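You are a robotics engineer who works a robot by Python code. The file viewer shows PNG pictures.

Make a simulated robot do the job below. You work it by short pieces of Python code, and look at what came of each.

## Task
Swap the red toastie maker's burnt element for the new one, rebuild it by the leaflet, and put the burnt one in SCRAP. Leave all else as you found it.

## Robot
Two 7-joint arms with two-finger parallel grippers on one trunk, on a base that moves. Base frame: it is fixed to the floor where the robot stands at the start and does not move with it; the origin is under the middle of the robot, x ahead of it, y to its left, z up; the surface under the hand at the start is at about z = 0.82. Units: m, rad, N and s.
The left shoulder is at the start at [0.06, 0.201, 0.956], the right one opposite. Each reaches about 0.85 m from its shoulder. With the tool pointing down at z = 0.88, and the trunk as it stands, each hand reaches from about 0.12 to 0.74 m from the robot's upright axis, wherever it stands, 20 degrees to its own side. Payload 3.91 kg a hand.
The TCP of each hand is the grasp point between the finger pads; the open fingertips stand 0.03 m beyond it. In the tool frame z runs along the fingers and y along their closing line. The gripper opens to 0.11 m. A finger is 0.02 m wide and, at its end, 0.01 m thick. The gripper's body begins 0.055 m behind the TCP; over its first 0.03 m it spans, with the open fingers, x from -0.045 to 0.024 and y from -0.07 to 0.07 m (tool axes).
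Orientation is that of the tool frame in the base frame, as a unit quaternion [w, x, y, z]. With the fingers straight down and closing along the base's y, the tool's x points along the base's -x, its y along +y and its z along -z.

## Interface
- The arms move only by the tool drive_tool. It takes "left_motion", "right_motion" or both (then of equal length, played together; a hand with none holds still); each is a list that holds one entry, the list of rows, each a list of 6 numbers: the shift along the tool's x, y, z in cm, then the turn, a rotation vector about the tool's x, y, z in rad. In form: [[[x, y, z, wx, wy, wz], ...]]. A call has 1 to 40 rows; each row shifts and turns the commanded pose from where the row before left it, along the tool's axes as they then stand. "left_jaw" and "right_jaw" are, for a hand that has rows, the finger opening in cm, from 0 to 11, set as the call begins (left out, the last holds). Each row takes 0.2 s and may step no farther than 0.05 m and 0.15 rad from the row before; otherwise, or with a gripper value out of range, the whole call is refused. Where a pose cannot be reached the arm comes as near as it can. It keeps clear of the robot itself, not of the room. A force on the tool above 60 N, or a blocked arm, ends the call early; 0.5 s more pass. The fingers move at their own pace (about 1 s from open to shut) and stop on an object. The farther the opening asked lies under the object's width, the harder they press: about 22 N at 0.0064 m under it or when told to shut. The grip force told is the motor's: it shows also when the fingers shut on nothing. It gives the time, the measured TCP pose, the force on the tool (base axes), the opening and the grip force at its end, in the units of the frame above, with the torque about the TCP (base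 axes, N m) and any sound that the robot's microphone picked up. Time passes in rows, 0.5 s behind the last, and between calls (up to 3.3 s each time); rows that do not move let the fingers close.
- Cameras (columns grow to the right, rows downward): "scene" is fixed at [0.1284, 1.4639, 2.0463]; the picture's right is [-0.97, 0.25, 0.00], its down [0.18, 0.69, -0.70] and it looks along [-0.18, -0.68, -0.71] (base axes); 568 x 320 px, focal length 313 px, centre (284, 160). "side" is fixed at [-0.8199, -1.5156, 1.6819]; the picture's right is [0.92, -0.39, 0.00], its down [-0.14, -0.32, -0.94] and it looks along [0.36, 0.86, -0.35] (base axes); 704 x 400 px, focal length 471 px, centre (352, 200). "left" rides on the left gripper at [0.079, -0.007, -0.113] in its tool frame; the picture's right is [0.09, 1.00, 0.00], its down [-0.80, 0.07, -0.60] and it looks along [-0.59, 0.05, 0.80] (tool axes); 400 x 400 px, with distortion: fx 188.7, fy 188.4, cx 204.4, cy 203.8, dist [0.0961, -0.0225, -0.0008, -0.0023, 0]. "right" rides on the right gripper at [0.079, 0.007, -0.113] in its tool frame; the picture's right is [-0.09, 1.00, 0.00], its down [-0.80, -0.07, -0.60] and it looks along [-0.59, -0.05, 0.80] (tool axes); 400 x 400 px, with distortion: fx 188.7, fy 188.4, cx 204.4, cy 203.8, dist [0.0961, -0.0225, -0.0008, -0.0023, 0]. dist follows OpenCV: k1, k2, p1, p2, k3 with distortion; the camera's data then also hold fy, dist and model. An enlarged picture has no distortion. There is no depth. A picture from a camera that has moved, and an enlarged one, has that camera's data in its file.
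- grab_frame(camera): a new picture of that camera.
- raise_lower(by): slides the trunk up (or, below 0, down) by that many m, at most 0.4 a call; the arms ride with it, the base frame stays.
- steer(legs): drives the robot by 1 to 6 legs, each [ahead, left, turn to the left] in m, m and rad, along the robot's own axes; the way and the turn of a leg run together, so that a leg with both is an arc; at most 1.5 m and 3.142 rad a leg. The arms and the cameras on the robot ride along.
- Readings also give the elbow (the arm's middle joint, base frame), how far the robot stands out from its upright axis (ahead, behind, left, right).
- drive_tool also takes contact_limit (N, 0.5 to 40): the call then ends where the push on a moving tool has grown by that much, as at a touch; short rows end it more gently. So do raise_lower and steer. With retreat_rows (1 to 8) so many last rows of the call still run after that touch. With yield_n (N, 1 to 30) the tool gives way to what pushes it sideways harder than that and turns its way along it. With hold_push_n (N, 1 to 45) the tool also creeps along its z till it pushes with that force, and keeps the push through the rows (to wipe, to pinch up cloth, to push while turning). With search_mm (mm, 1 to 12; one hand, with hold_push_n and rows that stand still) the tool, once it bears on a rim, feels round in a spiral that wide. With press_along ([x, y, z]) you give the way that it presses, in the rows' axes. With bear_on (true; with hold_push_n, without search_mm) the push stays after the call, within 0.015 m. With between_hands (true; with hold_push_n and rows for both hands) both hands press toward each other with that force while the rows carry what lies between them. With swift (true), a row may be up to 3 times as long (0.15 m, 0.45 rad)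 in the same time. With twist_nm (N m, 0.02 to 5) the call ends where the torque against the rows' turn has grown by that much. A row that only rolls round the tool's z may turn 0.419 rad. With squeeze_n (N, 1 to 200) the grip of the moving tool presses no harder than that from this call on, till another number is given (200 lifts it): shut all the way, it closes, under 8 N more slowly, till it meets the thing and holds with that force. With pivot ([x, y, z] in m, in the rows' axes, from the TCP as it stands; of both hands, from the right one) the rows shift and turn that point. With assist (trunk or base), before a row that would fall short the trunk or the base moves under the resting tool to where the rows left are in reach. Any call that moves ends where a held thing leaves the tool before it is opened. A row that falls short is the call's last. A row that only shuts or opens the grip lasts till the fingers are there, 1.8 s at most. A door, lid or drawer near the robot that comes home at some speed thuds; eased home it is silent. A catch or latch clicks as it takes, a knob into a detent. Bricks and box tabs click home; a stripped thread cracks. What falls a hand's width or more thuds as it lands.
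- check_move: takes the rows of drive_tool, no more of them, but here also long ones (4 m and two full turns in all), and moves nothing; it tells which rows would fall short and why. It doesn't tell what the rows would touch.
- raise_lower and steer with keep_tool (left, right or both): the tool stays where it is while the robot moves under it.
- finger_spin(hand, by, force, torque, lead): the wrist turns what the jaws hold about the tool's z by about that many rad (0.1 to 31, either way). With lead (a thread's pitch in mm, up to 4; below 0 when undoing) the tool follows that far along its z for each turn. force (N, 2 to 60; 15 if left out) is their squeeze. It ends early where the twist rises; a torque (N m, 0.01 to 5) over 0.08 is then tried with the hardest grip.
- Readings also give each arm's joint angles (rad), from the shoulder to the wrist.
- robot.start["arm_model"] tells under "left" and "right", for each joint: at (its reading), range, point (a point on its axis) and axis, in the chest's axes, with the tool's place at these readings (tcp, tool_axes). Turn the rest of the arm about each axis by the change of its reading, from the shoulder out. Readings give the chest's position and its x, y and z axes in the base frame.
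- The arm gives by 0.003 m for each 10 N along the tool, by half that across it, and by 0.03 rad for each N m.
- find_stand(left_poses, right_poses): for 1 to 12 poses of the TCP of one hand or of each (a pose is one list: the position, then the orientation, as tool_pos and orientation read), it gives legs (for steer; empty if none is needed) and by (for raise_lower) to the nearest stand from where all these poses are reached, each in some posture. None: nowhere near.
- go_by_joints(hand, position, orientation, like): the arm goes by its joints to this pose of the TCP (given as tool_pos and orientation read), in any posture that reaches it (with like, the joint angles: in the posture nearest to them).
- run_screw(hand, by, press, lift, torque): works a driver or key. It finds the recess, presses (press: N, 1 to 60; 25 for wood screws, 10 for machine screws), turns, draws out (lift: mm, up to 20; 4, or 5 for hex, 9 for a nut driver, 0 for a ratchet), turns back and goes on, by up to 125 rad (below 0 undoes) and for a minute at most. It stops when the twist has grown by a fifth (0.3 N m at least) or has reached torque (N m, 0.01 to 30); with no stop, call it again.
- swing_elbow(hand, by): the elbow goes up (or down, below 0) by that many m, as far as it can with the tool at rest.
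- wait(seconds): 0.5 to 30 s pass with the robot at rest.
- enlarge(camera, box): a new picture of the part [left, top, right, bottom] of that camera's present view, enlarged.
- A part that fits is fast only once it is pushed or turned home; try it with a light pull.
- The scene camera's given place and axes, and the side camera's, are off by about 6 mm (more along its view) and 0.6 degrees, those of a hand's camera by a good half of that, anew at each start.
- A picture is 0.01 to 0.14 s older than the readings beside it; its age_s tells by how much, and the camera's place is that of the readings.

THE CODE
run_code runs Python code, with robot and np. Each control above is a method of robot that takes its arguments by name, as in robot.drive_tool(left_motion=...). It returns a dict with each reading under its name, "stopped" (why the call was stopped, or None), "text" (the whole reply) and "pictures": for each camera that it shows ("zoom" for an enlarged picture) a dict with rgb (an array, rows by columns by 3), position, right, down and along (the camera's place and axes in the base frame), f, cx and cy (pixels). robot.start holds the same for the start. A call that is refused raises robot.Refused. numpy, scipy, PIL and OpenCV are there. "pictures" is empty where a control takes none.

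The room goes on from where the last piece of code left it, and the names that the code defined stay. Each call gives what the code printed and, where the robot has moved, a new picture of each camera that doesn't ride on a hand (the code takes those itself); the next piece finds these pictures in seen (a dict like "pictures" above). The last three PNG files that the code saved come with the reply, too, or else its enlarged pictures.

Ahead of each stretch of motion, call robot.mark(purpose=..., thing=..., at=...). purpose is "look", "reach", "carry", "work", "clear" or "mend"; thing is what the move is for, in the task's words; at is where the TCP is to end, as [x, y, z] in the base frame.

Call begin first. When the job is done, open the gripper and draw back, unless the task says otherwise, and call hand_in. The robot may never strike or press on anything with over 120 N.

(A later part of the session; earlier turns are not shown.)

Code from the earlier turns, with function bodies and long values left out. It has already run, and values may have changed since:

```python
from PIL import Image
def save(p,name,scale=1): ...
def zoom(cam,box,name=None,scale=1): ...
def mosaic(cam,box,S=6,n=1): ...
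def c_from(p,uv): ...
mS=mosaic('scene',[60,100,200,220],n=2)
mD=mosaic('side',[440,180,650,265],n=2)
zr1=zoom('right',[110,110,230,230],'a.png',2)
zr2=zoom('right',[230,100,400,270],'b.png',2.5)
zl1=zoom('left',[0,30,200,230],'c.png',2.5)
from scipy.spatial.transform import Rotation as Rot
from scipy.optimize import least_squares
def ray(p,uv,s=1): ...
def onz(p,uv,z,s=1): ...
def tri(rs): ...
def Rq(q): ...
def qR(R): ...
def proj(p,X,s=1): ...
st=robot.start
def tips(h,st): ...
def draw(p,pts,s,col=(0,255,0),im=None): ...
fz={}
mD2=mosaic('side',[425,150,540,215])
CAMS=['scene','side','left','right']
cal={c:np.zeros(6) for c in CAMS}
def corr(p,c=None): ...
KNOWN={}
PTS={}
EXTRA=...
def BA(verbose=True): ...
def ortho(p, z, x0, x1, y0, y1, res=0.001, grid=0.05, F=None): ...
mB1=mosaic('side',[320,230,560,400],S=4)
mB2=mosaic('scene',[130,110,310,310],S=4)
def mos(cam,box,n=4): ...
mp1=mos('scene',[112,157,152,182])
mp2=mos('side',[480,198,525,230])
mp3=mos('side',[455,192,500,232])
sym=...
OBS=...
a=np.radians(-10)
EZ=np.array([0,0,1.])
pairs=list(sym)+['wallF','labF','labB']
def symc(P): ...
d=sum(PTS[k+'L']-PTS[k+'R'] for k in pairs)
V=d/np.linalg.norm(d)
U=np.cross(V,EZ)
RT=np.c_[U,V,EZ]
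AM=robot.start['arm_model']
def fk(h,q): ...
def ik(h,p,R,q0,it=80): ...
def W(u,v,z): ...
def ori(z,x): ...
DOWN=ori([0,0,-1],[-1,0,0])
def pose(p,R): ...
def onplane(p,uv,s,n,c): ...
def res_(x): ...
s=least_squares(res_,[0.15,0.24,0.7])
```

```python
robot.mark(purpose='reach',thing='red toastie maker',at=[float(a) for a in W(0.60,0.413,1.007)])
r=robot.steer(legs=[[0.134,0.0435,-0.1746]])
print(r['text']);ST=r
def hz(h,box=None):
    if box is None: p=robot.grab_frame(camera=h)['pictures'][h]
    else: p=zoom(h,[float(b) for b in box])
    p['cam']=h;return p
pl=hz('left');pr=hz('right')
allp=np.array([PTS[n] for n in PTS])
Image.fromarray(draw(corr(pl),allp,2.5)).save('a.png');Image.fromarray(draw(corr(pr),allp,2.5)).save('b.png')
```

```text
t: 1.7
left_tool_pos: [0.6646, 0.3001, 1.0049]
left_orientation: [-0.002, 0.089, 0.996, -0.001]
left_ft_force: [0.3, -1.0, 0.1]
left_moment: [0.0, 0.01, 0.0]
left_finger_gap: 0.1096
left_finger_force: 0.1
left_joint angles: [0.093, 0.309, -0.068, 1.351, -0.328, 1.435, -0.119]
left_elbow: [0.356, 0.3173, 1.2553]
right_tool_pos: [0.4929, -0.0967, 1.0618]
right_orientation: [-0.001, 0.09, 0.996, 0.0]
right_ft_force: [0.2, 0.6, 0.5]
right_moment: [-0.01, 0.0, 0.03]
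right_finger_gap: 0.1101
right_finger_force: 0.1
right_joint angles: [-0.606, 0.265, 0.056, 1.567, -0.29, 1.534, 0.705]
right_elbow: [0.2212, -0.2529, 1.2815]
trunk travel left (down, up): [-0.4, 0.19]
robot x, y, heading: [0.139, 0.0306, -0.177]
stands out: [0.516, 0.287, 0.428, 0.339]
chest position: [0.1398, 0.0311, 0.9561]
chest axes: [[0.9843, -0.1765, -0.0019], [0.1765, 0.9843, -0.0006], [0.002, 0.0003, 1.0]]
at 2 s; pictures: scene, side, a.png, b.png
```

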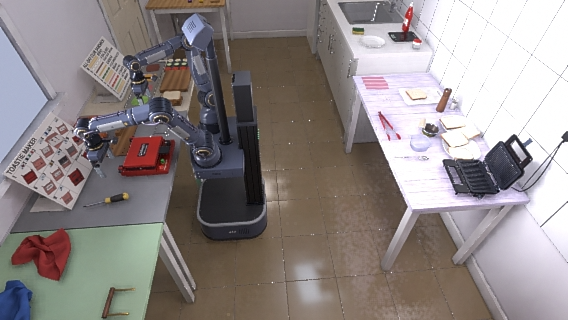

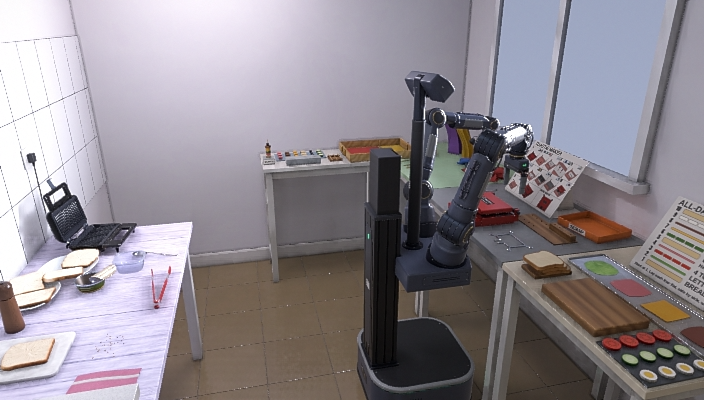

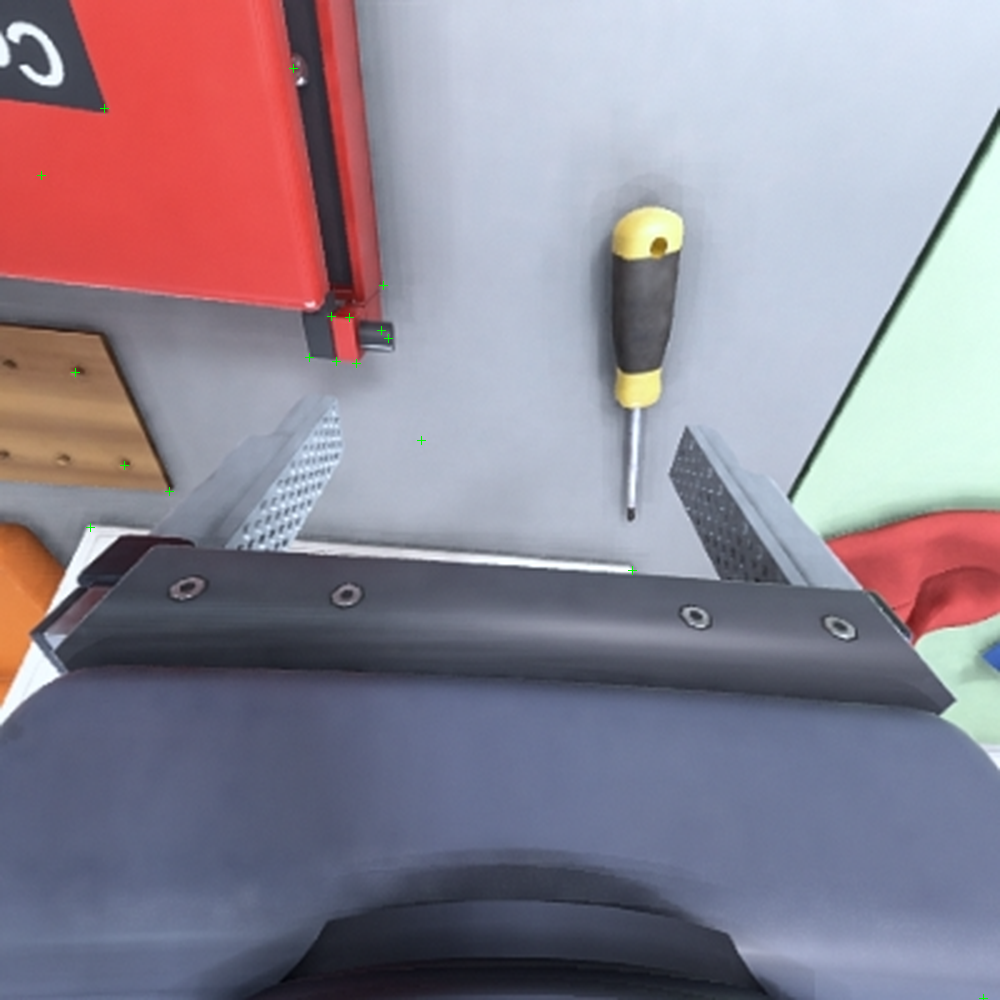

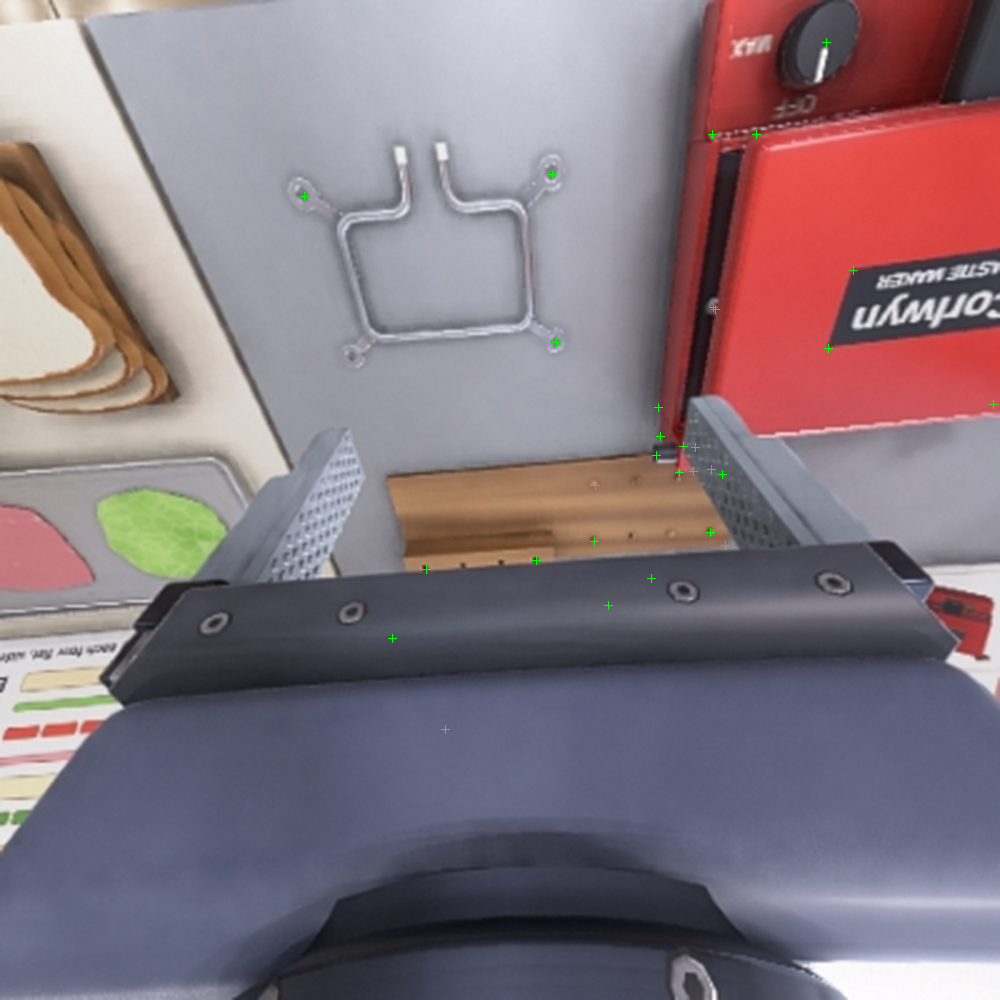

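```python
def look(h,X,half=35):
    if h in('scene','side'):
        b=dict(robot.start['pictures'][h]);b['cam']=h
        u,v=proj(corr(b),X)[0]
        return mos(h,[int(u-half),int(v-half),int(u+half),int(v+half)],n=2)
    p=hz(h);u,v=proj(corr(p),X)[0]
    u=np.clip(u,half,400-half);v=np.clip(v,half,400-half)
    return hz(h,[u-half,v-half,u+half,v+half])
def show(ps,name='a.png',s=1.5,pts=None,cols=2):
    ims=[draw(corr(p),np.array([PTS[n] for n in PTS]) if pts is None else pts,s) if pts is not False else np.array(Image.fromarray(p['rgb']).resize((int(p['rgb'].shape[1]*s),int(p['rgb'].shape[0]*s)),Image.LANCZOS)) for p in ps]
    while len(ims)%cols and len(ims)>1: ims.append(np.zeros_like(ims[0]))
    rows=[np.hstack(ims[i:i+cols]) for i in range(0,len(ims),cols)]
    Image.fromarray(np.vstack(rows)).save(name)
A1=look('left',PTS['postOFL'],33);A2=look('left',(PTS['screwL']+PTS['labBL'])/2,55);A3=look('left',(PTS['pegN4']+PTS['pegF4'])/2,36);A4=look('left',W(0.645,0.497,0.835),70)
show([A1,A2,A3,A4],'a.png',pts=False)
B1=look('right',(PTS['ringB']+PTS['ringC'])/2,68);B2=look('right',(PTS['screwR']+PTS['labFR'])/2,40);B3=look('right',PTS['pinEndR'],36);B4=look('right',(PTS['h1']+PTS['h4'])/2,36)
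show([B1,B2,B3,B4],'b.png',pts=False)
for nm,p in dict(A1=A1,A2=A2,A3=A3,B1=B1,B2=B2,B3=B3,B4=B4).items():
    o={n:proj(corr(p),PTS[n],1.5)[0].round().astype(int).tolist() for n in PTS}
    print(nm,{n:v for n,v in o.items() if 0<v[0]<600 and 0<v[1]<600})
```

```text
A1 {'postOFL': [298, 297], 'postOBL': [317, 460], 'postIFL': [233, 295], 'postIBL': [245, 454], 'postBotL': [411, 338], 'pinEndL': [436, 367], 'wallBBL': [419, 178], 'knIBL': [150, 443]}
A2 {'screwL': [491, 141], 'labBL': [91, 242]}
A3 {'boardFL': [501, 530], 'pegF4': [361, 446], 'pegN4': [218, 142]}
B1 {'ringA': [491, 116], 'ringB': [498, 399], 'ringC': [64, 160]}
B2 {'scrR': [116, 337], 'screwR': [122, 343], 'labFR': [518, 243], 'labBR': [454, 469]}
B3 {'pegF1': [98, 586], 'pegF4': [481, 556], 'pegN1': [102, 400], 'pegN4': [517, 366], 'postOFR': [392, 273], 'postOBR': [380, 358], 'postIFR': [431, 273], 'postIBR': [424, 354], 'postBotR': [315, 236], 'pinEndR': [304, 299], 'wallBBR': [309, 141], 'knIBR': [482, 348]}
B4 {'h1': [116, 315], 'h4': [484, 288], 'tray1': [9, 544]}
at 2 s; pictures: a.png, b.png
```

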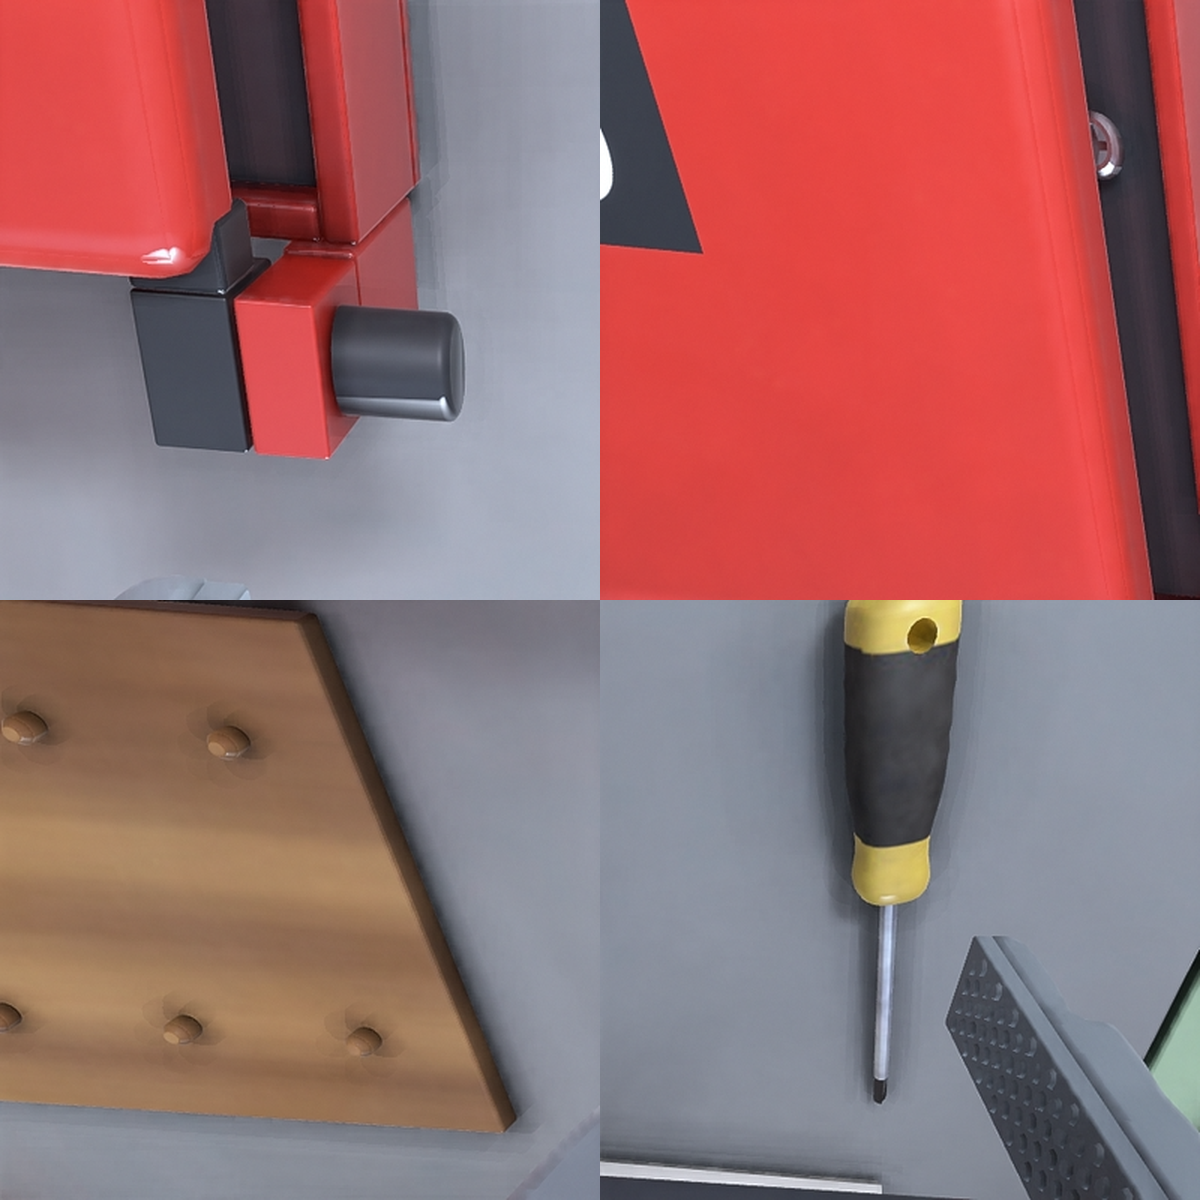

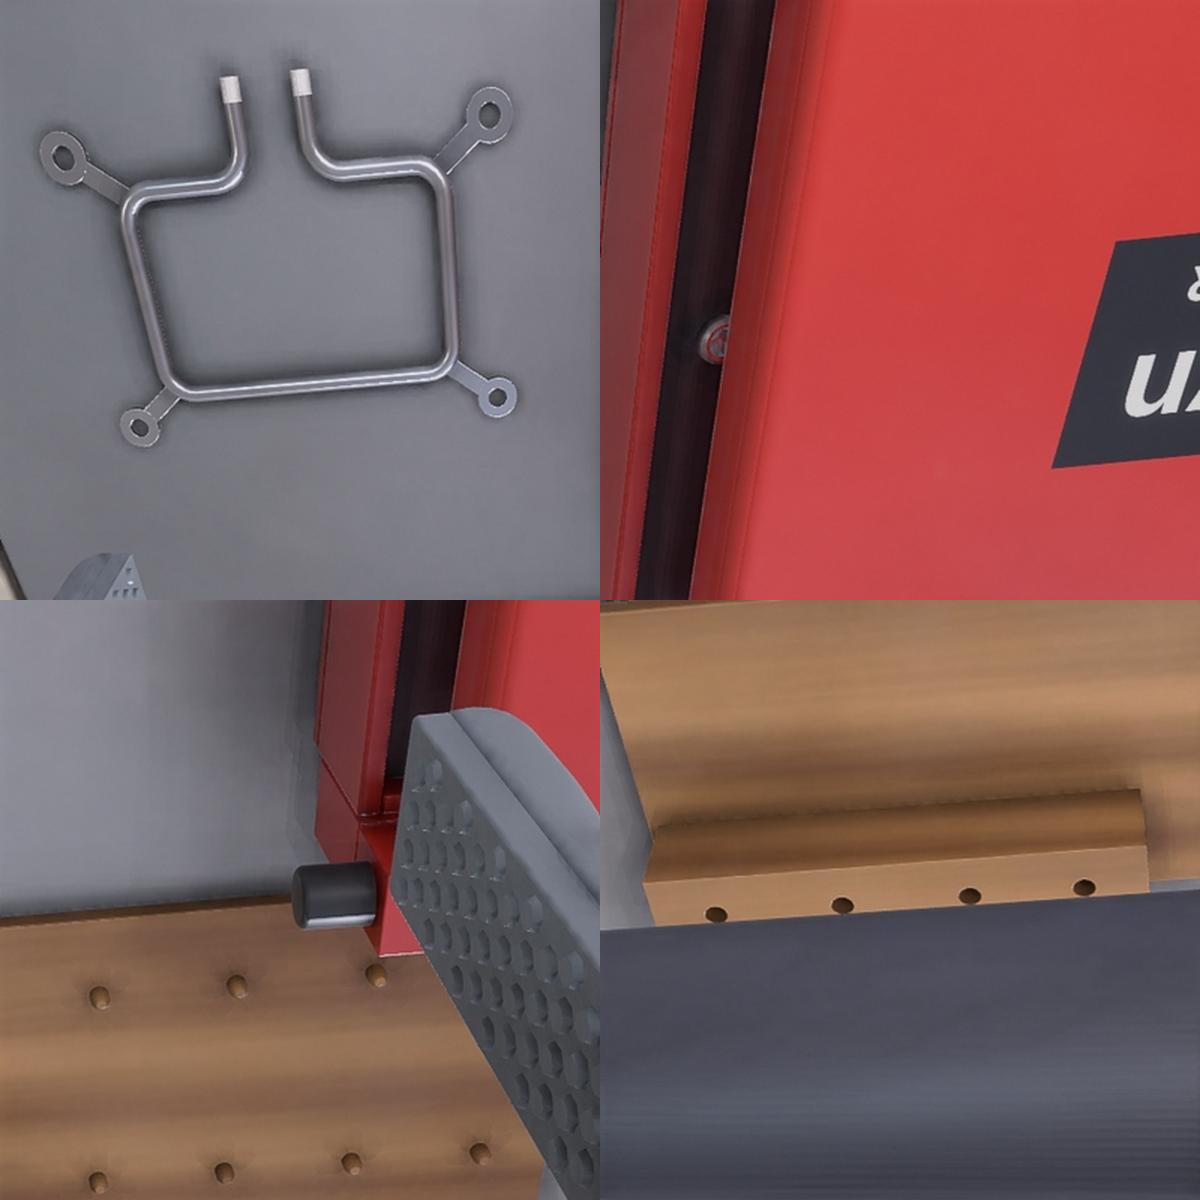

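```python
def add(p,s,sg=1.5,off=(0,0),**kw):
    for k,uv in kw.items(): OBS.append((k,p,(uv[0]-off[0],uv[1]-off[1]),s,sg))
for i,o in enumerate(OBS):
    if o[1] is mp1 or o[1] is mp2 or o[1] is mp3: OBS[i]=o[:4]+(12,)
add(A1,1.5,2.5,postOFL=(310,307),postOBL=(330,459),postIFL=(236,300),postIBL=(255,455),knIBL=(156,446),pinEndL=(457,366))
add(A2,1.5,1.5,labBL=(102,253))
add(A3,1.5,2,boardFL=(505,531),pegF4=(358,443),pegN4=(220,144),pegF3=(177,431),pegN3=(15,127))
add(B1,1.5,1,ringA=(489,115),ringB=(497,397),ringC=(63,158),ringD=(139,428))
add(B2,1.5,1.5,labFR=(516,241),labBR=(452,468))
add(B3,1.5,2,postOBR=(381,356),pinEndR=(298,297),pegN1=(100,401),pegN2=(238,390),pegN3=(377,379),pegF1=(99,587),pegF2=(225,577),pegF3=(353,567),pegF4=(481,557))
add(B4,1.5,1.5,h1=(116,314),h2=(243,305),h3=(370,296),h4=(484,288))
add(mS,1.6,2,h2=(586,223),h3=(570,260),pegF2=(524,424),pegF3=(506,466),pegN2=(635,418),pegN3=(620,459))
add(mD,1.2,2,h2=(901,366),h3=(862,341),pegF2=(731,294),pegF3=(697,272),pegN2=(640,303),pegN3=(608,281),ringD=(655,486))
EXTRA.append(lambda P:[(P['ringD'][2]-P['ringA'][2])/0.0003]+[(P['h%d'%i][2]-P['h1'][2])/0.0002 for i in(2,3,4)]+[(P['peg%s%d'%(a,i)][2]-P['pegN1'][2])/0.0002 for a in'NF' for i in(1,2,3,4)])
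def pp(*pre):
    for n in sorted(PTS):
        if not pre or any(n.startswith(a) for a in pre): print(n,PTS[n]@RT)
BA();pp()
```

```text
scene [-0.0013 -0.0003 -0.001  -0.0095  0.0048 -0.0001]
side [-0.003  -0.0024 -0.0027 -0.0053 -0.001   0.0086]
left [ 0.0002  0.0018  0.006   0.0009 -0.007   0.0007]
right [-0.0037  0.001   0.0031 -0.0042  0.0014  0.0045]
res left5 left [-2.9045  4.4644]
res right1 right [2.1144 4.5314]
res right4 right [-0.3562 -4.1345]
res labBL left [ 2.7281 -0.0244]
res wallFR right [8.8773 3.5434]
boardFL [0.7487 0.1738 0.8209]
green [0.4134 0.2741 0.8656]
h1 [ 0.7264 -0.1151  0.8475]
h2 [ 0.7265 -0.0789  0.8475]
h3 [ 0.7264 -0.0429  0.8475]
h4 [ 0.7265 -0.0109  0.8475]
knIBL [0.6156 0.3142 0.8857]
knIBR [0.6155 0.1185 0.8857]
knob [0.4061 0.1365 0.8693]
labBL [0.5352 0.2658 0.8928]
labBR [0.535  0.1669 0.8928]
labFL [0.4949 0.266  0.8928]
labFR [0.4948 0.1666 0.8928]
leafBL [0.7996 0.5269 0.8205]
leafBR [0.7871 0.1067 0.8209]
lidRF [0.4331 0.1035 0.8954]
pegF1 [0.7265 0.0464 0.8259]
pegF2 [0.7262 0.0823 0.8258]
pegF3 [0.7256 0.1186 0.8258]
pegF4 [0.7254 0.1545 0.8258]
pegN1 [0.662  0.0461 0.8259]
pegN2 [0.662  0.0821 0.8259]
pegN3 [0.6615 0.118  0.8259]
pegN4 [0.6616 0.1538 0.8259]
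pinEndL [0.6055 0.3518 0.8753]
pinEndR [0.6052 0.081  0.8753]
postBotL [0.6152 0.3366 0.8307]
postBotR [0.615  0.096  0.8307]
postIBL [0.6155 0.3272 0.8863]
postIBR [0.6154 0.1054 0.8863]
postIFL [0.5959 0.3274 0.8864]
postIFR [0.5957 0.1053 0.8864]
postOBL [0.6152 0.3366 0.8863]
postOBR [0.615  0.0964 0.8863]
postOFL [0.5959 0.3366 0.8863]
postOFR [0.5957 0.0961 0.8863]
red [0.4131 0.3136 0.8657]
ringA [0.44   0.0177 0.8201]
ringB [0.536  0.0166 0.8201]
ringC [ 0.4384 -0.1322  0.8202]
ringD [ 0.5345 -0.1336  0.82  ]
scrR [0.5134 0.1108 0.8612]
screwL [0.5147 0.3203 0.8599]
screwR [0.5145 0.1125 0.8599]
tray1 [ 0.8214 -0.1684  0.8488]
tray2 [ 0.9993 -0.1431  0.8511]
tray3 [0.7903 0.0579 0.8509]
wallBBL [0.5939 0.3373 0.8233]
wallBBR [0.5937 0.0954 0.8233]
wallFL [0.4319 0.3375 0.8644]
wallFR [0.4317 0.0952 0.8644]
at 2 s; pictures: none, as the robot has not moved
```

```python
from scipy.spatial.transform import Slerp
def cur(h): return np.array(ST[h+'_tool_pos'],float),Rq(ST[h+'_orientation'])
def dense(p0,R0,wps,blend=0.04):
    P=[np.array(p0)]+[np.array(w[0],float) for w in wps];Rs=[R0]
    for w in wps: Rs.append(Rs[-1] if w[1] is None else w[1])
    n=len(wps);N=60
    t=np.linspace(0,n,n*N+1)
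    sl=Slerp(np.arange(n+1),Rot.from_matrix(np.array(Rs)))
    def at(x):
        i=min(int(x),n-1);return P[i]+(P[i+1]-P[i])*(x-i)
    pos=np.array([at(x) for x in t])
    for k in range(1,n):
        b=wps[k-1][2] if len(wps[k-1])>2 else blend
        la=np.linalg.norm(P[k]-P[k-1]);lb=np.linalg.norm(P[k+1]-P[k])
        if la<1e-6 or lb<1e-6 or b<=0: continue
        fa=min(b/la,0.5);fb=min(b/lb,0.5)
        A=at(k-fa);B=at(k+fb)
        for j,x in enumerate(t):
            if k-fa<x<k+fb:
                s=0.5*(x-(k-fa))/fa if x<k else 0.5+0.5*(x-k)/fb
                pos[j]=(1-s)**2*A+2*s*(1-s)*P[k]+s*s*B
    return t,pos,sl
def plan(p0,R0,wps,v=0.035,w=0.12,n=None,blend=0.04,ease=True):
    t,pos,sl=dense(p0,R0,wps,blend)
    Rd=sl(t);dth=(Rd[:-1].inv()*Rd[1:]).magnitude();dp=np.linalg.norm(np.diff(pos,axis=0),axis=1)
    s=np.r_[0,np.cumsum(np.maximum(np.maximum(dp/v,dth/w),1e-9))];L=s[-1]
    if n is None: n=max(1,int(np.ceil(L+(2 if ease else 0)-1e-6)))
    if ease and n>=3:
        k=np.arange(n)+0.5;m=min(2.0,n/2) if n<L+5 else n/3;wt=np.minimum(1,np.minimum(k,n-k)/m)
    else: wt=np.ones(n)
    ss=np.cumsum(wt)/wt.sum()*L
    tt=np.clip(np.interp(ss,s,t),0,t[-1])
    ps=np.c_[[np.interp(tt,t,pos[:,i]) for i in range(3)]].T
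    return list(zip(ps,sl(tt).as_matrix()))
def torows(p0,R0,poses):
    rows=[];p,R=p0,R0
    for q,S in poses:
        rows.append([float(x) for x in np.r_[100*R.T@(q-p),Rot.from_matrix(R.T@S).as_rotvec()]]);p,R=q,S
    return rows
def mkrows(paths,v=0.035,w=0.12,blend=0.04,ease=True,hold=0,n=None):
    if n is None: n=max(len(plan(*cur(h),wp,v,w,None,blend,ease)) for h,wp in paths.items())
    return {h:torows(*cur(h),plan(*cur(h),wp,v,w,n,blend,ease))+[[0.]*6]*hold for h,wp in paths.items()}
def brief(r,hs=('left','right')):
    if r.get('stopped'): print('STOPPED:',r['stopped'])
    std={'t','stopped','text','pictures','trunk travel left (down, up)','robot x, y, heading','stands out','chest position','chest axes'}
    for ln in r['text'].split('\n'):
        k=ln.split(':')[0]
        if k in std or (k.startswith(('left_','right_')) and k.split('_',1)[1] in('tool_pos','orientation','ft_force','moment','finger_gap','finger_force','joint angles','elbow')): continue
        print('  >',ln)
    for h in hs:
        print(h,'t',r['t'],'uvz',np.array(r[h+'_tool_pos'])@RT,'F',(np.array(r[h+'_ft_force'])@RT).round(1),'M',(np.array(r[h+'_moment'])@RT).round(2),'gap',r[h+'_finger_gap'],r[h+'_finger_force'],'q',np.round(r[h+'_joint angles'],2))
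def check(paths,**k):
    rows=mkrows(paths,**k);print({h:len(x) for h,x in rows.items()})
    print(robot.check_move(**{h+'_motion':[x] for h,x in rows.items()})['text'])
def go(paths,jaw=None,v=0.035,w=0.12,blend=0.04,ease=True,hold=0,n=None,quiet=False,**kw):
    global ST
    rows=mkrows(paths,v,w,blend,ease,hold,n);N=len(next(iter(rows.values())))
    for i in range(0,N,40):
        a={h+'_motion':[x[i:i+40]] for h,x in rows.items()}
        if jaw is not None and i==0:
            for h in rows:
                j=jaw.get(h) if isinstance(jaw,dict) else jaw
                if j is not None: a[h+'_jaw']=j
        ST=robot.drive_tool(**a,**kw)
        if ST['stopped']: break
    if not quiet:
        brief(ST,paths.keys())
        for h,wp in paths.items():
            p,R=cur(h);Rt=[x[1] for x in wp if x[1] is not None]
            print('   err mm',(1000*(p-wp[-1][0])@RT).round(1),'mrad',(1000*Rot.from_matrix(R@Rt[-1].T).as_rotvec()@RT).round(1) if Rt else '')
    return ST
def grip(jaws,n=1,**kw):
    global ST
    a={}
    for h,j in jaws.items(): a[h+'_motion']=[[[0.]*6]*n];a[h+'_jaw']=j
    ST=robot.drive_tool(**a,**kw);brief(ST,jaws.keys());return ST
def mark(purpose,thing,at): robot.mark(purpose=purpose,thing=thing,at=[round(float(a),4) for a in at])
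RPL=ori([0,-1,-1],[0,-1,1]);RPR=ori([0,1,-1],[0,1,1])
pinL=W(0.6055,0.3366+0.0015+0.0283,0.8757+0.0141);pinR=W(0.6052,0.0962-0.0015-0.0283,0.8757+0.0141)
preL=pinL-0.04*RPL[:,2];preR=pinR-0.04*RPR[:,2]
check({'left':[(preL,RPL),(pinL,RPL)],'right':[(preR,RPR),(pinR,RPR)]})
```

```text
{'left': 18, 'right': 18}
every row is in reach
at 2 s; pictures: scene, side
```

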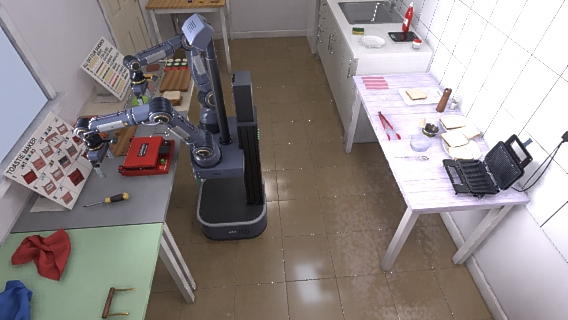

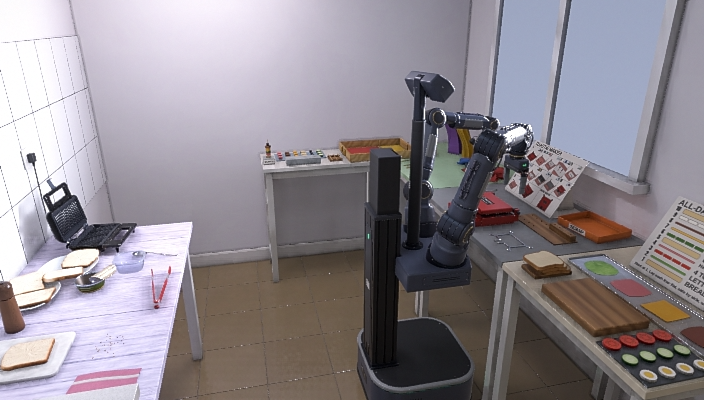

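```python
mark('reach','hinge pins',pinL)
go({'left':[(preL,RPL)],'right':[(preR,RPR)]},jaw=2.8)
def tipsnow(h): return tips(h,ST)
C1=look('left',PTS['pinEndL']*0.3+0.7*PTS['postOFL'],40);C2=look('right',PTS['pinEndR']*0.3+0.7*PTS['postOFR'],40)
C3=hz('left');C4=hz('right')
def pred(**ps):
    for nm,p in ps.items():
        o={n:proj(corr(p),PTS[n],1.5)[0].round().astype(int).tolist() for n in PTS if (PTS[n]-p['position'])@p['along']>0.02}
        print(nm,{n:v for n,v in o.items() if 0<v[0]<600 and 0<v[1]<600})
show([C1,C2,C3,C4],pts=np.vstack([tipsnow('left'),tipsnow('right')]));pred(C1=C1,C2=C2)
```

```text
> left joints allow a turn about the tool's z of: [5.061, -2.269]
  > right joints allow a turn about the tool's z of: [1.92, -5.585]
left t 6.2 uvz [0.6043 0.3935 0.9211] F [-0.5 -0.5  0.6] M [0. 0. 0.] gap 0.0283 0.1 q [ 0.36  0.54 -0.23  1.33  0.48  1.54  0.92]
right t 6.2 uvz [0.6043 0.0369 0.9183] F [ 0.3 -0.5  0.4] M [ 0.01  0.01 -0.02] gap 0.028 0.0 q [-0.24  0.56 -0.08  1.7   0.62  0.9   1.34]
   err mm [-1.2 -1.2  3. ] mrad [ 2.2  0.7 -1.7]
   err mm [-0.9 -1.3  0.2] mrad [0.9 0.6 3.3]
C1 {'postOFL': [328, 250], 'postOBL': [171, 237], 'postIFL': [332, 180], 'postIBL': [173, 165], 'postBotL': [164, 401], 'pinEndL': [237, 395], 'wallBBL': [291, 431], 'knIBL': [179, 70]}
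C2 {'postOFR': [272, 251], 'postOBR': [428, 235], 'postIFR': [268, 181], 'postIBR': [426, 166], 'postBotR': [425, 400], 'pinEndR': [361, 394], 'wallBBR': [297, 430], 'knIBR': [419, 72]}
at 6 s; pictures: scene, side, a.png
```

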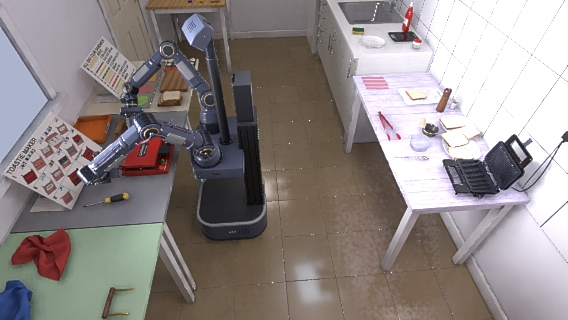

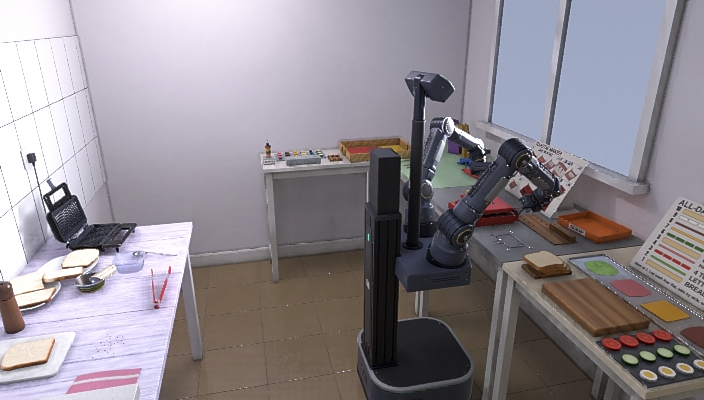

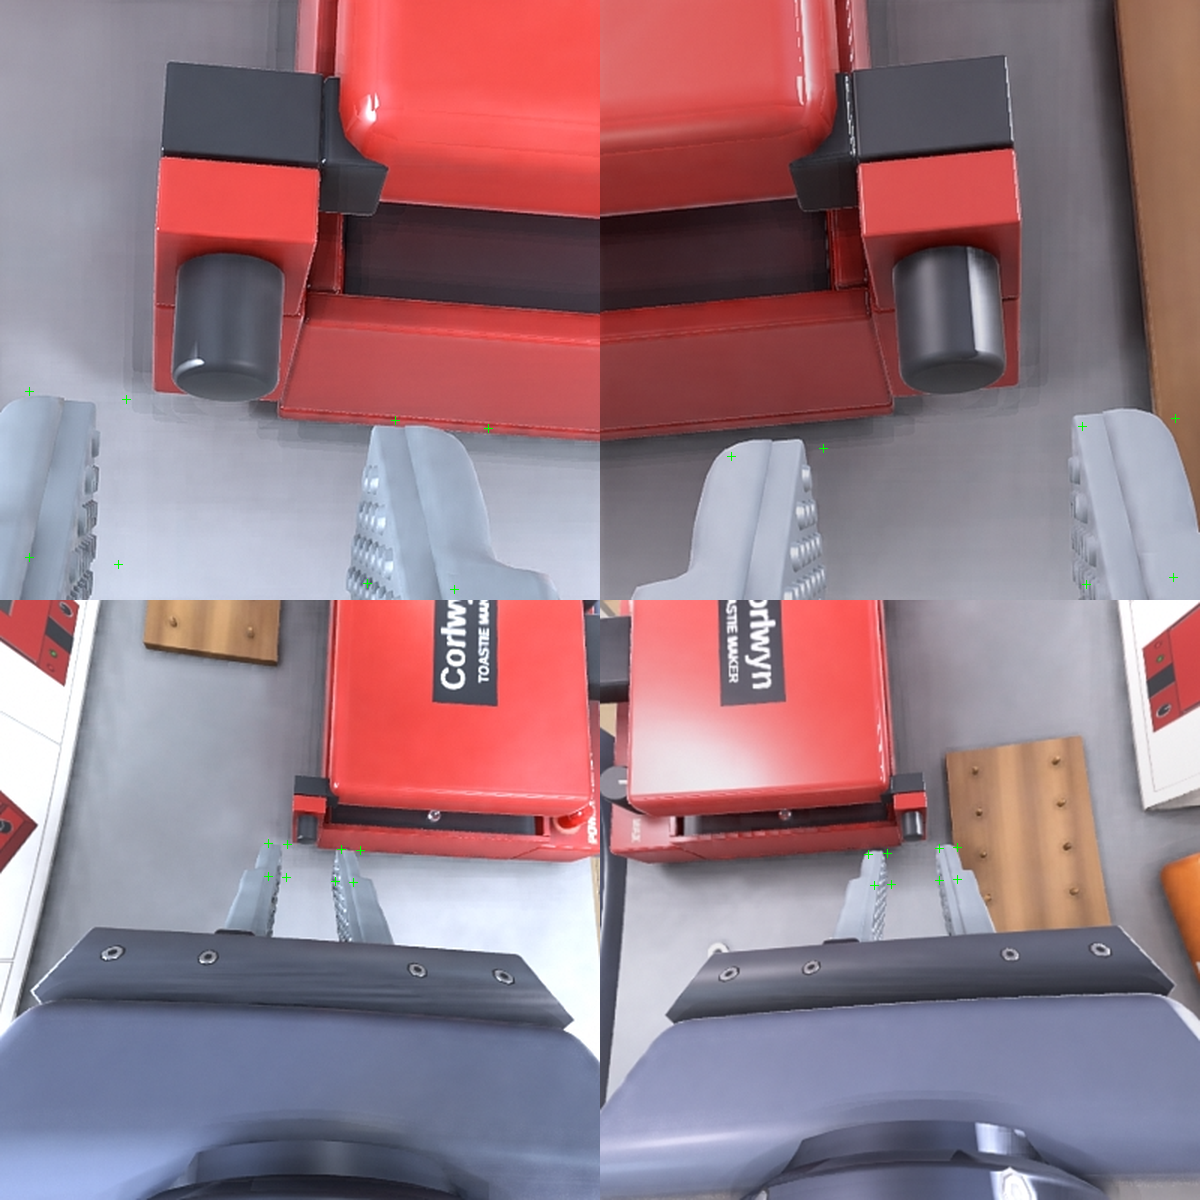

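```python
r=robot.grab_frame(camera='left');print(r.keys());print(r['text'])
for h,p in(('left',C3),('right',C4),('left',pl),('right',pr)):
    t,R=cur(h);print(h,(np.array(p['position'])-t)@R,np.array(p['along'])@R,np.array(p['right'])@R)
for h,p in(('left',zl1),('right',zr1)):
    t,R=np.array(st[h+'_tool_pos']),Rq(st[h+'_orientation']);print(h,(np.array(p['position'])-t)@R,np.array(p['along'])@R,np.array(p['right'])@R)
print(ST['left_tool_pos'],ST['left_orientation'],type(ST['left_orientation']),repr(C3['position'].tolist()))
```

```text
dict_keys(['stopped', 'text', 'taken', 'pictures'])
taken
left [ 0.0777 -0.0092 -0.1123] [-0.5912  0.0537  0.8048] [ 0.0888  0.9961 -0.0011]
right [ 0.0802  0.0064 -0.1126] [-0.5933 -0.0524  0.8033] [-0.0882  0.9961 -0.0003]
left [ 0.1319  0.0794 -0.1474] [-0.6047 -0.59    0.535 ] [-0.7059  0.0858 -0.7031]
right [ 0.1552 -0.1824 -0.209 ] [-0.6096  0.5909  0.5284] [0.7028 0.0947 0.7049]
left [ 0.0789 -0.0059 -0.1127] [-0.5937  0.0498  0.8032] [0.0888 0.996  0.0039]
right [ 0.0792  0.0081 -0.1137] [-0.5925 -0.0533  0.8038] [-0.0896  0.9959 -0.0001]
[0.6635, 0.2825, 0.9211] [-0.293, -0.594, 0.709, -0.245] <class 'list'> [0.6769, 0.3046, 1.0555]
at 6 s; pictures: none, as the robot has not moved
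```

```python
def campose(p):
    A=np.c_[p['right'],p['down'],p['along']];U_,_,Vt=np.linalg.svd(A);return np.array(p['position']),U_@Vt
# nominal mount
def mount(h):
    s=1 if h=='left' else -1
    al=np.array([-0.5925,s*0.0520,0.8039]);al/=np.linalg.norm(al)
    ri=np.array([s*0.0880,0.9961,0]);ri-=al*(ri@al);ri/=np.linalg.norm(ri)
    return np.array([0.079,-s*0.007,-0.113]),np.c_[ri,np.cross(al,ri),al]
def tcp_from(p):
    c,A=campose(p);m,M=mount(p['cam']);R=A@M.T;return c-R@m,R
r0={'left':([0.6646,0.3001,1.0049],[-0.002,0.089,0.996,-0.001]),'right':([0.4929,-0.0967,1.0618],[-0.001,0.09,0.996,0.0])}
for h,a,b,c,tg in(('left',zl1,pl,C3,(preL,RPL)),('right',zr1,pr,C4,(preR,RPR))):
    t0,R0=tcp_from(a);t1,R1=tcp_from(b);t2,R2=tcp_from(c)
    print(h,'start',t0,Rot.from_matrix(R0@Rq([0,0,1,0]).T).as_rotvec(),st[h+'_tool_pos'],np.array(AM[h]['tcp'])+st['chest position'])
    print(' after steer',t1,r0[h][0],Rot.from_matrix(R1@DOWN.T).as_rotvec())
    pa,Ra=np.array(r0[h][0]),Rq(r0[h][1])
    pe=t1+R1@Ra.T@(tg[0]-pa);Re=R1@Ra.T@tg[1]
    print(' now',t2@RT,'expected',pe@RT,'reading',cur(h)[0]@RT,Rot.from_matrix(R2@Re.T).as_rotvec())
    cp=np.array(ST['chest position']);CA=np.array(ST['chest axes']).T
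    print(' fk',(cp+CA@fk(h,ST[h+'_joint angles'])[0])@RT,cp)
```

```text
left start [0.4715 0.3588 1.0068] [-0.0015  0.0004  0.001 ] [0.4713, 0.358, 1.007] [0.4702 0.358  1.0089]
 after steer [0.6659 0.2998 1.0054] [0.6646, 0.3001, 1.0049] [ 0.0009  0.0037 -0.0036]
 now [0.6063 0.3936 0.9197] expected [0.6068 0.3948 0.9185] reading [0.6043 0.3935 0.9211] [-0.0015  0.0026 -0.0018]
 fk [0.6032 0.3935 0.9226] [0.1398 0.0311 0.9561]
right start [ 0.3713 -0.0624  1.063 ] [-0.0002 -0.0001  0.0002] [0.3715, -0.0633, 1.0623] [ 0.3712 -0.0629  1.0633]
 after steer [ 0.4917 -0.0962  1.0627] [0.4929, -0.0967, 1.0618] [-0.0004  0.0022 -0.0037]
 now [0.6037 0.0379 0.9188] expected [0.6038 0.0385 0.919 ] reading [0.6043 0.0369 0.9183] [0.0006 0.0008 0.0011]
 fk [0.6029 0.0373 0.9199] [0.1398 0.0311 0.9561]
at 6 s; pictures: none, as the robot has not moved
```

```python
POSE={}
def refresh(hs=('left','right')):
    for h in hs: POSE[h]=tcp_from(hz(h))
def cur(h):
    refresh([h]);return POSE[h]
FOBS=[] # (hand, pic of same pose, gap, sx, sy, pic, uv, s, sg)
OBS[:]=[o for o in OBS if o[0] not in KNOWN]
def fadd(h,ref,gap,sx,sy,p,uv,s=1.5,sg=2,outer=False): FOBS.append((h,tcp_from(ref),gap,sx,sy,p,uv,s,sg,outer))
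g=0.110
fadd('left',zl1,g,1,-1,fz['left',0],(333,117));fadd('left',zl1,g,-1,-1,fz['left',0],(359,305));fadd('left',zl1,g,1,1,fz['left',1],(257,213));fadd('left',zl1,g,-1,1,fz['left',1],(200,388))
fadd('right',zr1,g,1,-1,fz['right',0],(373,223));fadd('right',zr1,g,-1,-1,fz['right',0],(426,392));fadd('right',zr1,g,1,1,fz['right',1],(270,124));fadd('right',zr1,g,-1,1,fz['right',1],(244,308))
fadd('left',zl1,g,1,-1,mS,(904,572),1.6,3);fadd('left',zl1,g,1,1,mD2,(154,227),2,3);fadd('left',zl1,g,-1,1,mD2,(191,223),2,3);fadd('right',zr1,g,1,1,mD2,(583,437),2,3);fadd('right',zr1,g,-1,1,mD2,(628,432),2,3)
fadd('left',C1,0.028,1,-1,C1,(94,402));fadd('left',C1,0.028,1,1,C1,(372,426));fadd('right',C2,0.028,1,-1,C2,(203,440));fadd('right',C2,0.028,1,1,C2,(473,416))
add(C1,1.5,2,postOFL=(315,243),postOBL=(155,229),postIFL=(319,169),postIBL=(160,157),postBotL=(153,390),knIBL=(167,62),wallBBL=(280,416),pinEndL=(225,383))
add(C2,1.5,2,postOFR=(263,235),postOBR=(421,221),postIFR=(259,163),postIBR=(415,150),postBotR=(417,386),knIBR=(405,56),wallBBR=(292,413),pinEndR=(353,378))
fin={'left':np.zeros(3),'right':np.zeros(3),'d':0.0005}
from scipy.sparse import lil_matrix
def BA(verbose=True):
    names=sorted({o[0] for o in OBS})
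    for n in names:
        if n not in PTS: PTS[n]=tri([ray(corr(o[1]),o[2],o[3]) for o in OBS if o[0]==n])[0]
    ix={n:i for i,n in enumerate(names)}
    allo=[(o[1],o[2],o[3],o[4]) for o in OBS]+[(o[5],o[6],o[7],o[8]) for o in FOBS]
    C0=np.array([campose(o[0])[0] for o in allo]);A0=np.array([campose(o[0])[1] for o in allo])
    ci=np.array([CAMS.index(o[0]['cam']) for o in allo])
    xy=[]
    for o in allo:
        d=ray(o[0],o[1],o[2])[1]@np.linalg.inv(np.array([o[0]['right'],o[0]['down'],o[0]['along']]));xy.append(d[:2]/d[2])
    xy=np.array(xy);wt=np.array([o[0]['f']*o[2]/o[3] for o in allo])
    pi=np.array([ix[o[0]] for o in OBS])
    Ft=np.array([o[1][0] for o in FOBS]);FR=np.array([o[1][1] for o in FOBS]);Fh=np.array([o[0]=='right' for o in FOBS]).astype(int)
    FL=np.array([[o[3]*0.0098,o[4]*o[2]/2,0.0298] for o in FOBS]);Fs=np.array([[0,o[4],0] for o in FOBS])
    x0=np.r_[np.concatenate([cal[c] for c in CAMS]),fin['left'],fin['right'],fin['d'],np.concatenate([PTS[n] for n in names])]
    sig=np.concatenate([k*np.array([.005,.005,.008,.008,.008,.008]) for k in(1,1,.55,.55)])
    def res(x):
        C=x[:24].reshape(4,6);P=x[31:].reshape(-1,3)
        X=np.vstack([P[pi],Ft+np.einsum('nij,nj->ni',FR,FL+Fs*x[30]+x[24:30].reshape(2,3)[Fh])])
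        Y=np.einsum('nji,nj->ni',A0,X-C0)-C[ci,:3]
        Y=np.einsum('nji,nj->ni',Rot.from_rotvec(C[:,3:]).as_matrix()[ci],Y)
        r=((Y[:,:2]/Y[:,2:]-xy)*wt[:,None]).ravel()
        Pd={n:P[i] for n,i in ix.items()}
        return np.r_[r,x[:24]/sig,x[24:30]/0.0004,(x[30]-0.0005)/0.0005,np.concatenate([e(Pd) for e in EXTRA])]
    s=least_squares(res,x0,x_scale=0.001,loss='soft_l1',f_scale=2,max_nfev=30)
    x=s.x
    for i,c in enumerate(CAMS): cal[c]=x[6*i:6*i+6].copy()
    fin['left']=x[24:27].copy();fin['right']=x[27:30].copy();fin['d']=x[30]
    for n,i in ix.items(): PTS[n]=x[31+3*i:34+3*i].copy()
    r=res(x)
    if verbose:
        for c in CAMS: print(c,cal[c])
        print(fin,'rms',np.sqrt(np.mean(r[:2*len(allo)]**2)))
        for i,o in enumerate(allo):
            if np.hypot(*r[2*i:2*i+2])>2: print('res',OBS[i][0] if i<len(OBS) else 'finger',o[0]['cam'],(r[2*i:2*i+2]*o[3]).round(1))
BA();pp('p','h','lab','ring','screw','kn','wall')
```

```text
scene [-0.0018  0.0008 -0.0041 -0.0091  0.0051  0.0014]
side [-0.0054 -0.001  -0.001  -0.0047  0.0001  0.0058]
left [ 0.001   0.0031  0.0036 -0.001  -0.0057  0.0007]
right [-0.002   0.002   0.0009 -0.0049 -0.0012  0.0048]
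{'left': array([-0.0006,  0.0003, -0.0006]), 'right': array([-0.0008,  0.0004,  0.0002]), 'd': np.float64(0.0008088410326646339)} rms 0.4322886184778271
res wallFR right [9.6 3.2]
h1 [ 0.7264 -0.1146  0.8499]
h2 [ 0.7265 -0.0784  0.8499]
h3 [ 0.7265 -0.0424  0.8499]
h4 [ 0.7266 -0.0103  0.8499]
knIBL [0.6161 0.3148 0.8873]
knIBR [0.6154 0.1194 0.8873]
knob [0.4062 0.1377 0.8708]
labBL [0.5354 0.2667 0.8952]
labBR [0.535  0.1678 0.8952]
labFL [0.495  0.2669 0.8952]
labFR [0.4948 0.1675 0.8952]
pegF1 [0.7267 0.047  0.828 ]
pegF2 [0.7264 0.0829 0.828 ]
pegF3 [0.7261 0.1193 0.828 ]
pegF4 [0.726  0.1552 0.828 ]
pegN1 [0.6621 0.0468 0.828 ]
pegN2 [0.6621 0.0829 0.828 ]
pegN3 [0.6619 0.1187 0.828 ]
pegN4 [0.6621 0.1545 0.828 ]
pinEndL [0.6062 0.3522 0.8768]
pinEndR [0.6056 0.0819 0.8768]
postBotL [0.616  0.337  0.8326]
postBotR [0.6153 0.0969 0.8326]
postIBL [0.6162 0.3276 0.8873]
postIBR [0.6156 0.1065 0.8873]
postIFL [0.5965 0.3277 0.8878]
postIFR [0.596  0.1065 0.8878]
postOBL [0.6161 0.3371 0.8873]
postOBR [0.6156 0.0973 0.8873]
postOFL [0.5965 0.3371 0.8873]
postOFR [0.5959 0.0972 0.8873]
ringA [0.4399 0.0187 0.8218]
ringB [0.5361 0.0174 0.8218]
ringC [ 0.4381 -0.1316  0.8218]
ringD [ 0.5344 -0.1331  0.8217]
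screwL [0.5155 0.321  0.8613]
screwR [0.5149 0.1136 0.8613]
wallBBL [0.5948 0.3367 0.8246]
wallBBR [0.5941 0.0972 0.8246]
wallFL [0.4326 0.338  0.8652]
wallFR [0.432  0.0967 0.8652]
at 6 s; pictures: none, as the robot has not moved
```

```python
pinL=W(0.6064,0.3371+0.0298,0.877+0.0141);pinR=W(0.6053,0.0972-0.0298,0.877+0.0141)
go({'left':[(pinL,RPL)],'right':[(pinR,RPR)]},v=0.015)
C1=look('left',PTS['pinEndL']*0.5+0.5*PTS['postOFL'],33);C2=look('right',PTS['pinEndR']*0.5+0.5*PTS['postOFR'],33)
grip({'left':0,'right':0})
C3=look('left',PTS['pinEndL']*0.5+0.5*PTS['postOFL'],33);C4=look('right',PTS['pinEndR']*0.5+0.5*PTS['postOFR'],33)
show([C1,C2,C3,C4])
GP={h:cur(h) for h in('left','right')};print([GP[h][0]@RT for h in GP])
```

```text
> left joints allow a turn about the tool's z of: [5.061, -2.269]
  > right joints allow a turn about the tool's z of: [1.92, -5.585]
left t 7.6 uvz [0.6043 0.3672 0.8916] F [0.5 0.3 0.7] M [0.03 0.01 0.04] gap 0.0283 0.0 q [ 0.33  0.55 -0.22  1.43  0.5   1.42  0.9 ]
right t 7.6 uvz [0.6042 0.0656 0.8908] F [0.6 0.1 0. ] M [0.01 0.01 0.  ] gap 0.028 0.0 q [-0.26  0.64 -0.05  1.71  0.65  0.81  1.32]
   err mm [-0.9 -0.2  1.1] mrad [-1.5 -5.9  5.1]
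   err mm [-2.  -1.  -1.1] mrad [-0.5  0.5  1.3]
  > left_mean force: [-0.06, -0.09, 0.34]
  > right_mean force: [0.59, -0.29, 0.12]
  > left joints allow a turn about the tool's z of: [5.061, -2.269]
  > right joints allow a turn about the tool's z of: [1.92, -5.585]
left t 8.4 uvz [0.6049 0.3657 0.8911] F [0.1 0.  0.5] M [-0.01 -0.    0.02] gap 0.0124 22.0 q [ 0.33  0.56 -0.22  1.44  0.5   1.42  0.9 ]
right t 8.4 uvz [0.6056 0.0659 0.8902] F [2.8 0.7 0.2] M [-0.    0.01 -0.05] gap 0.0127 21.7 q [-0.26  0.64 -0.05  1.71  0.65  0.81  1.32]
[array([0.6048, 0.3662, 0.8888]), array([0.6039, 0.0661, 0.8901])]
at 8 s; pictures: scene, side, a.png
```

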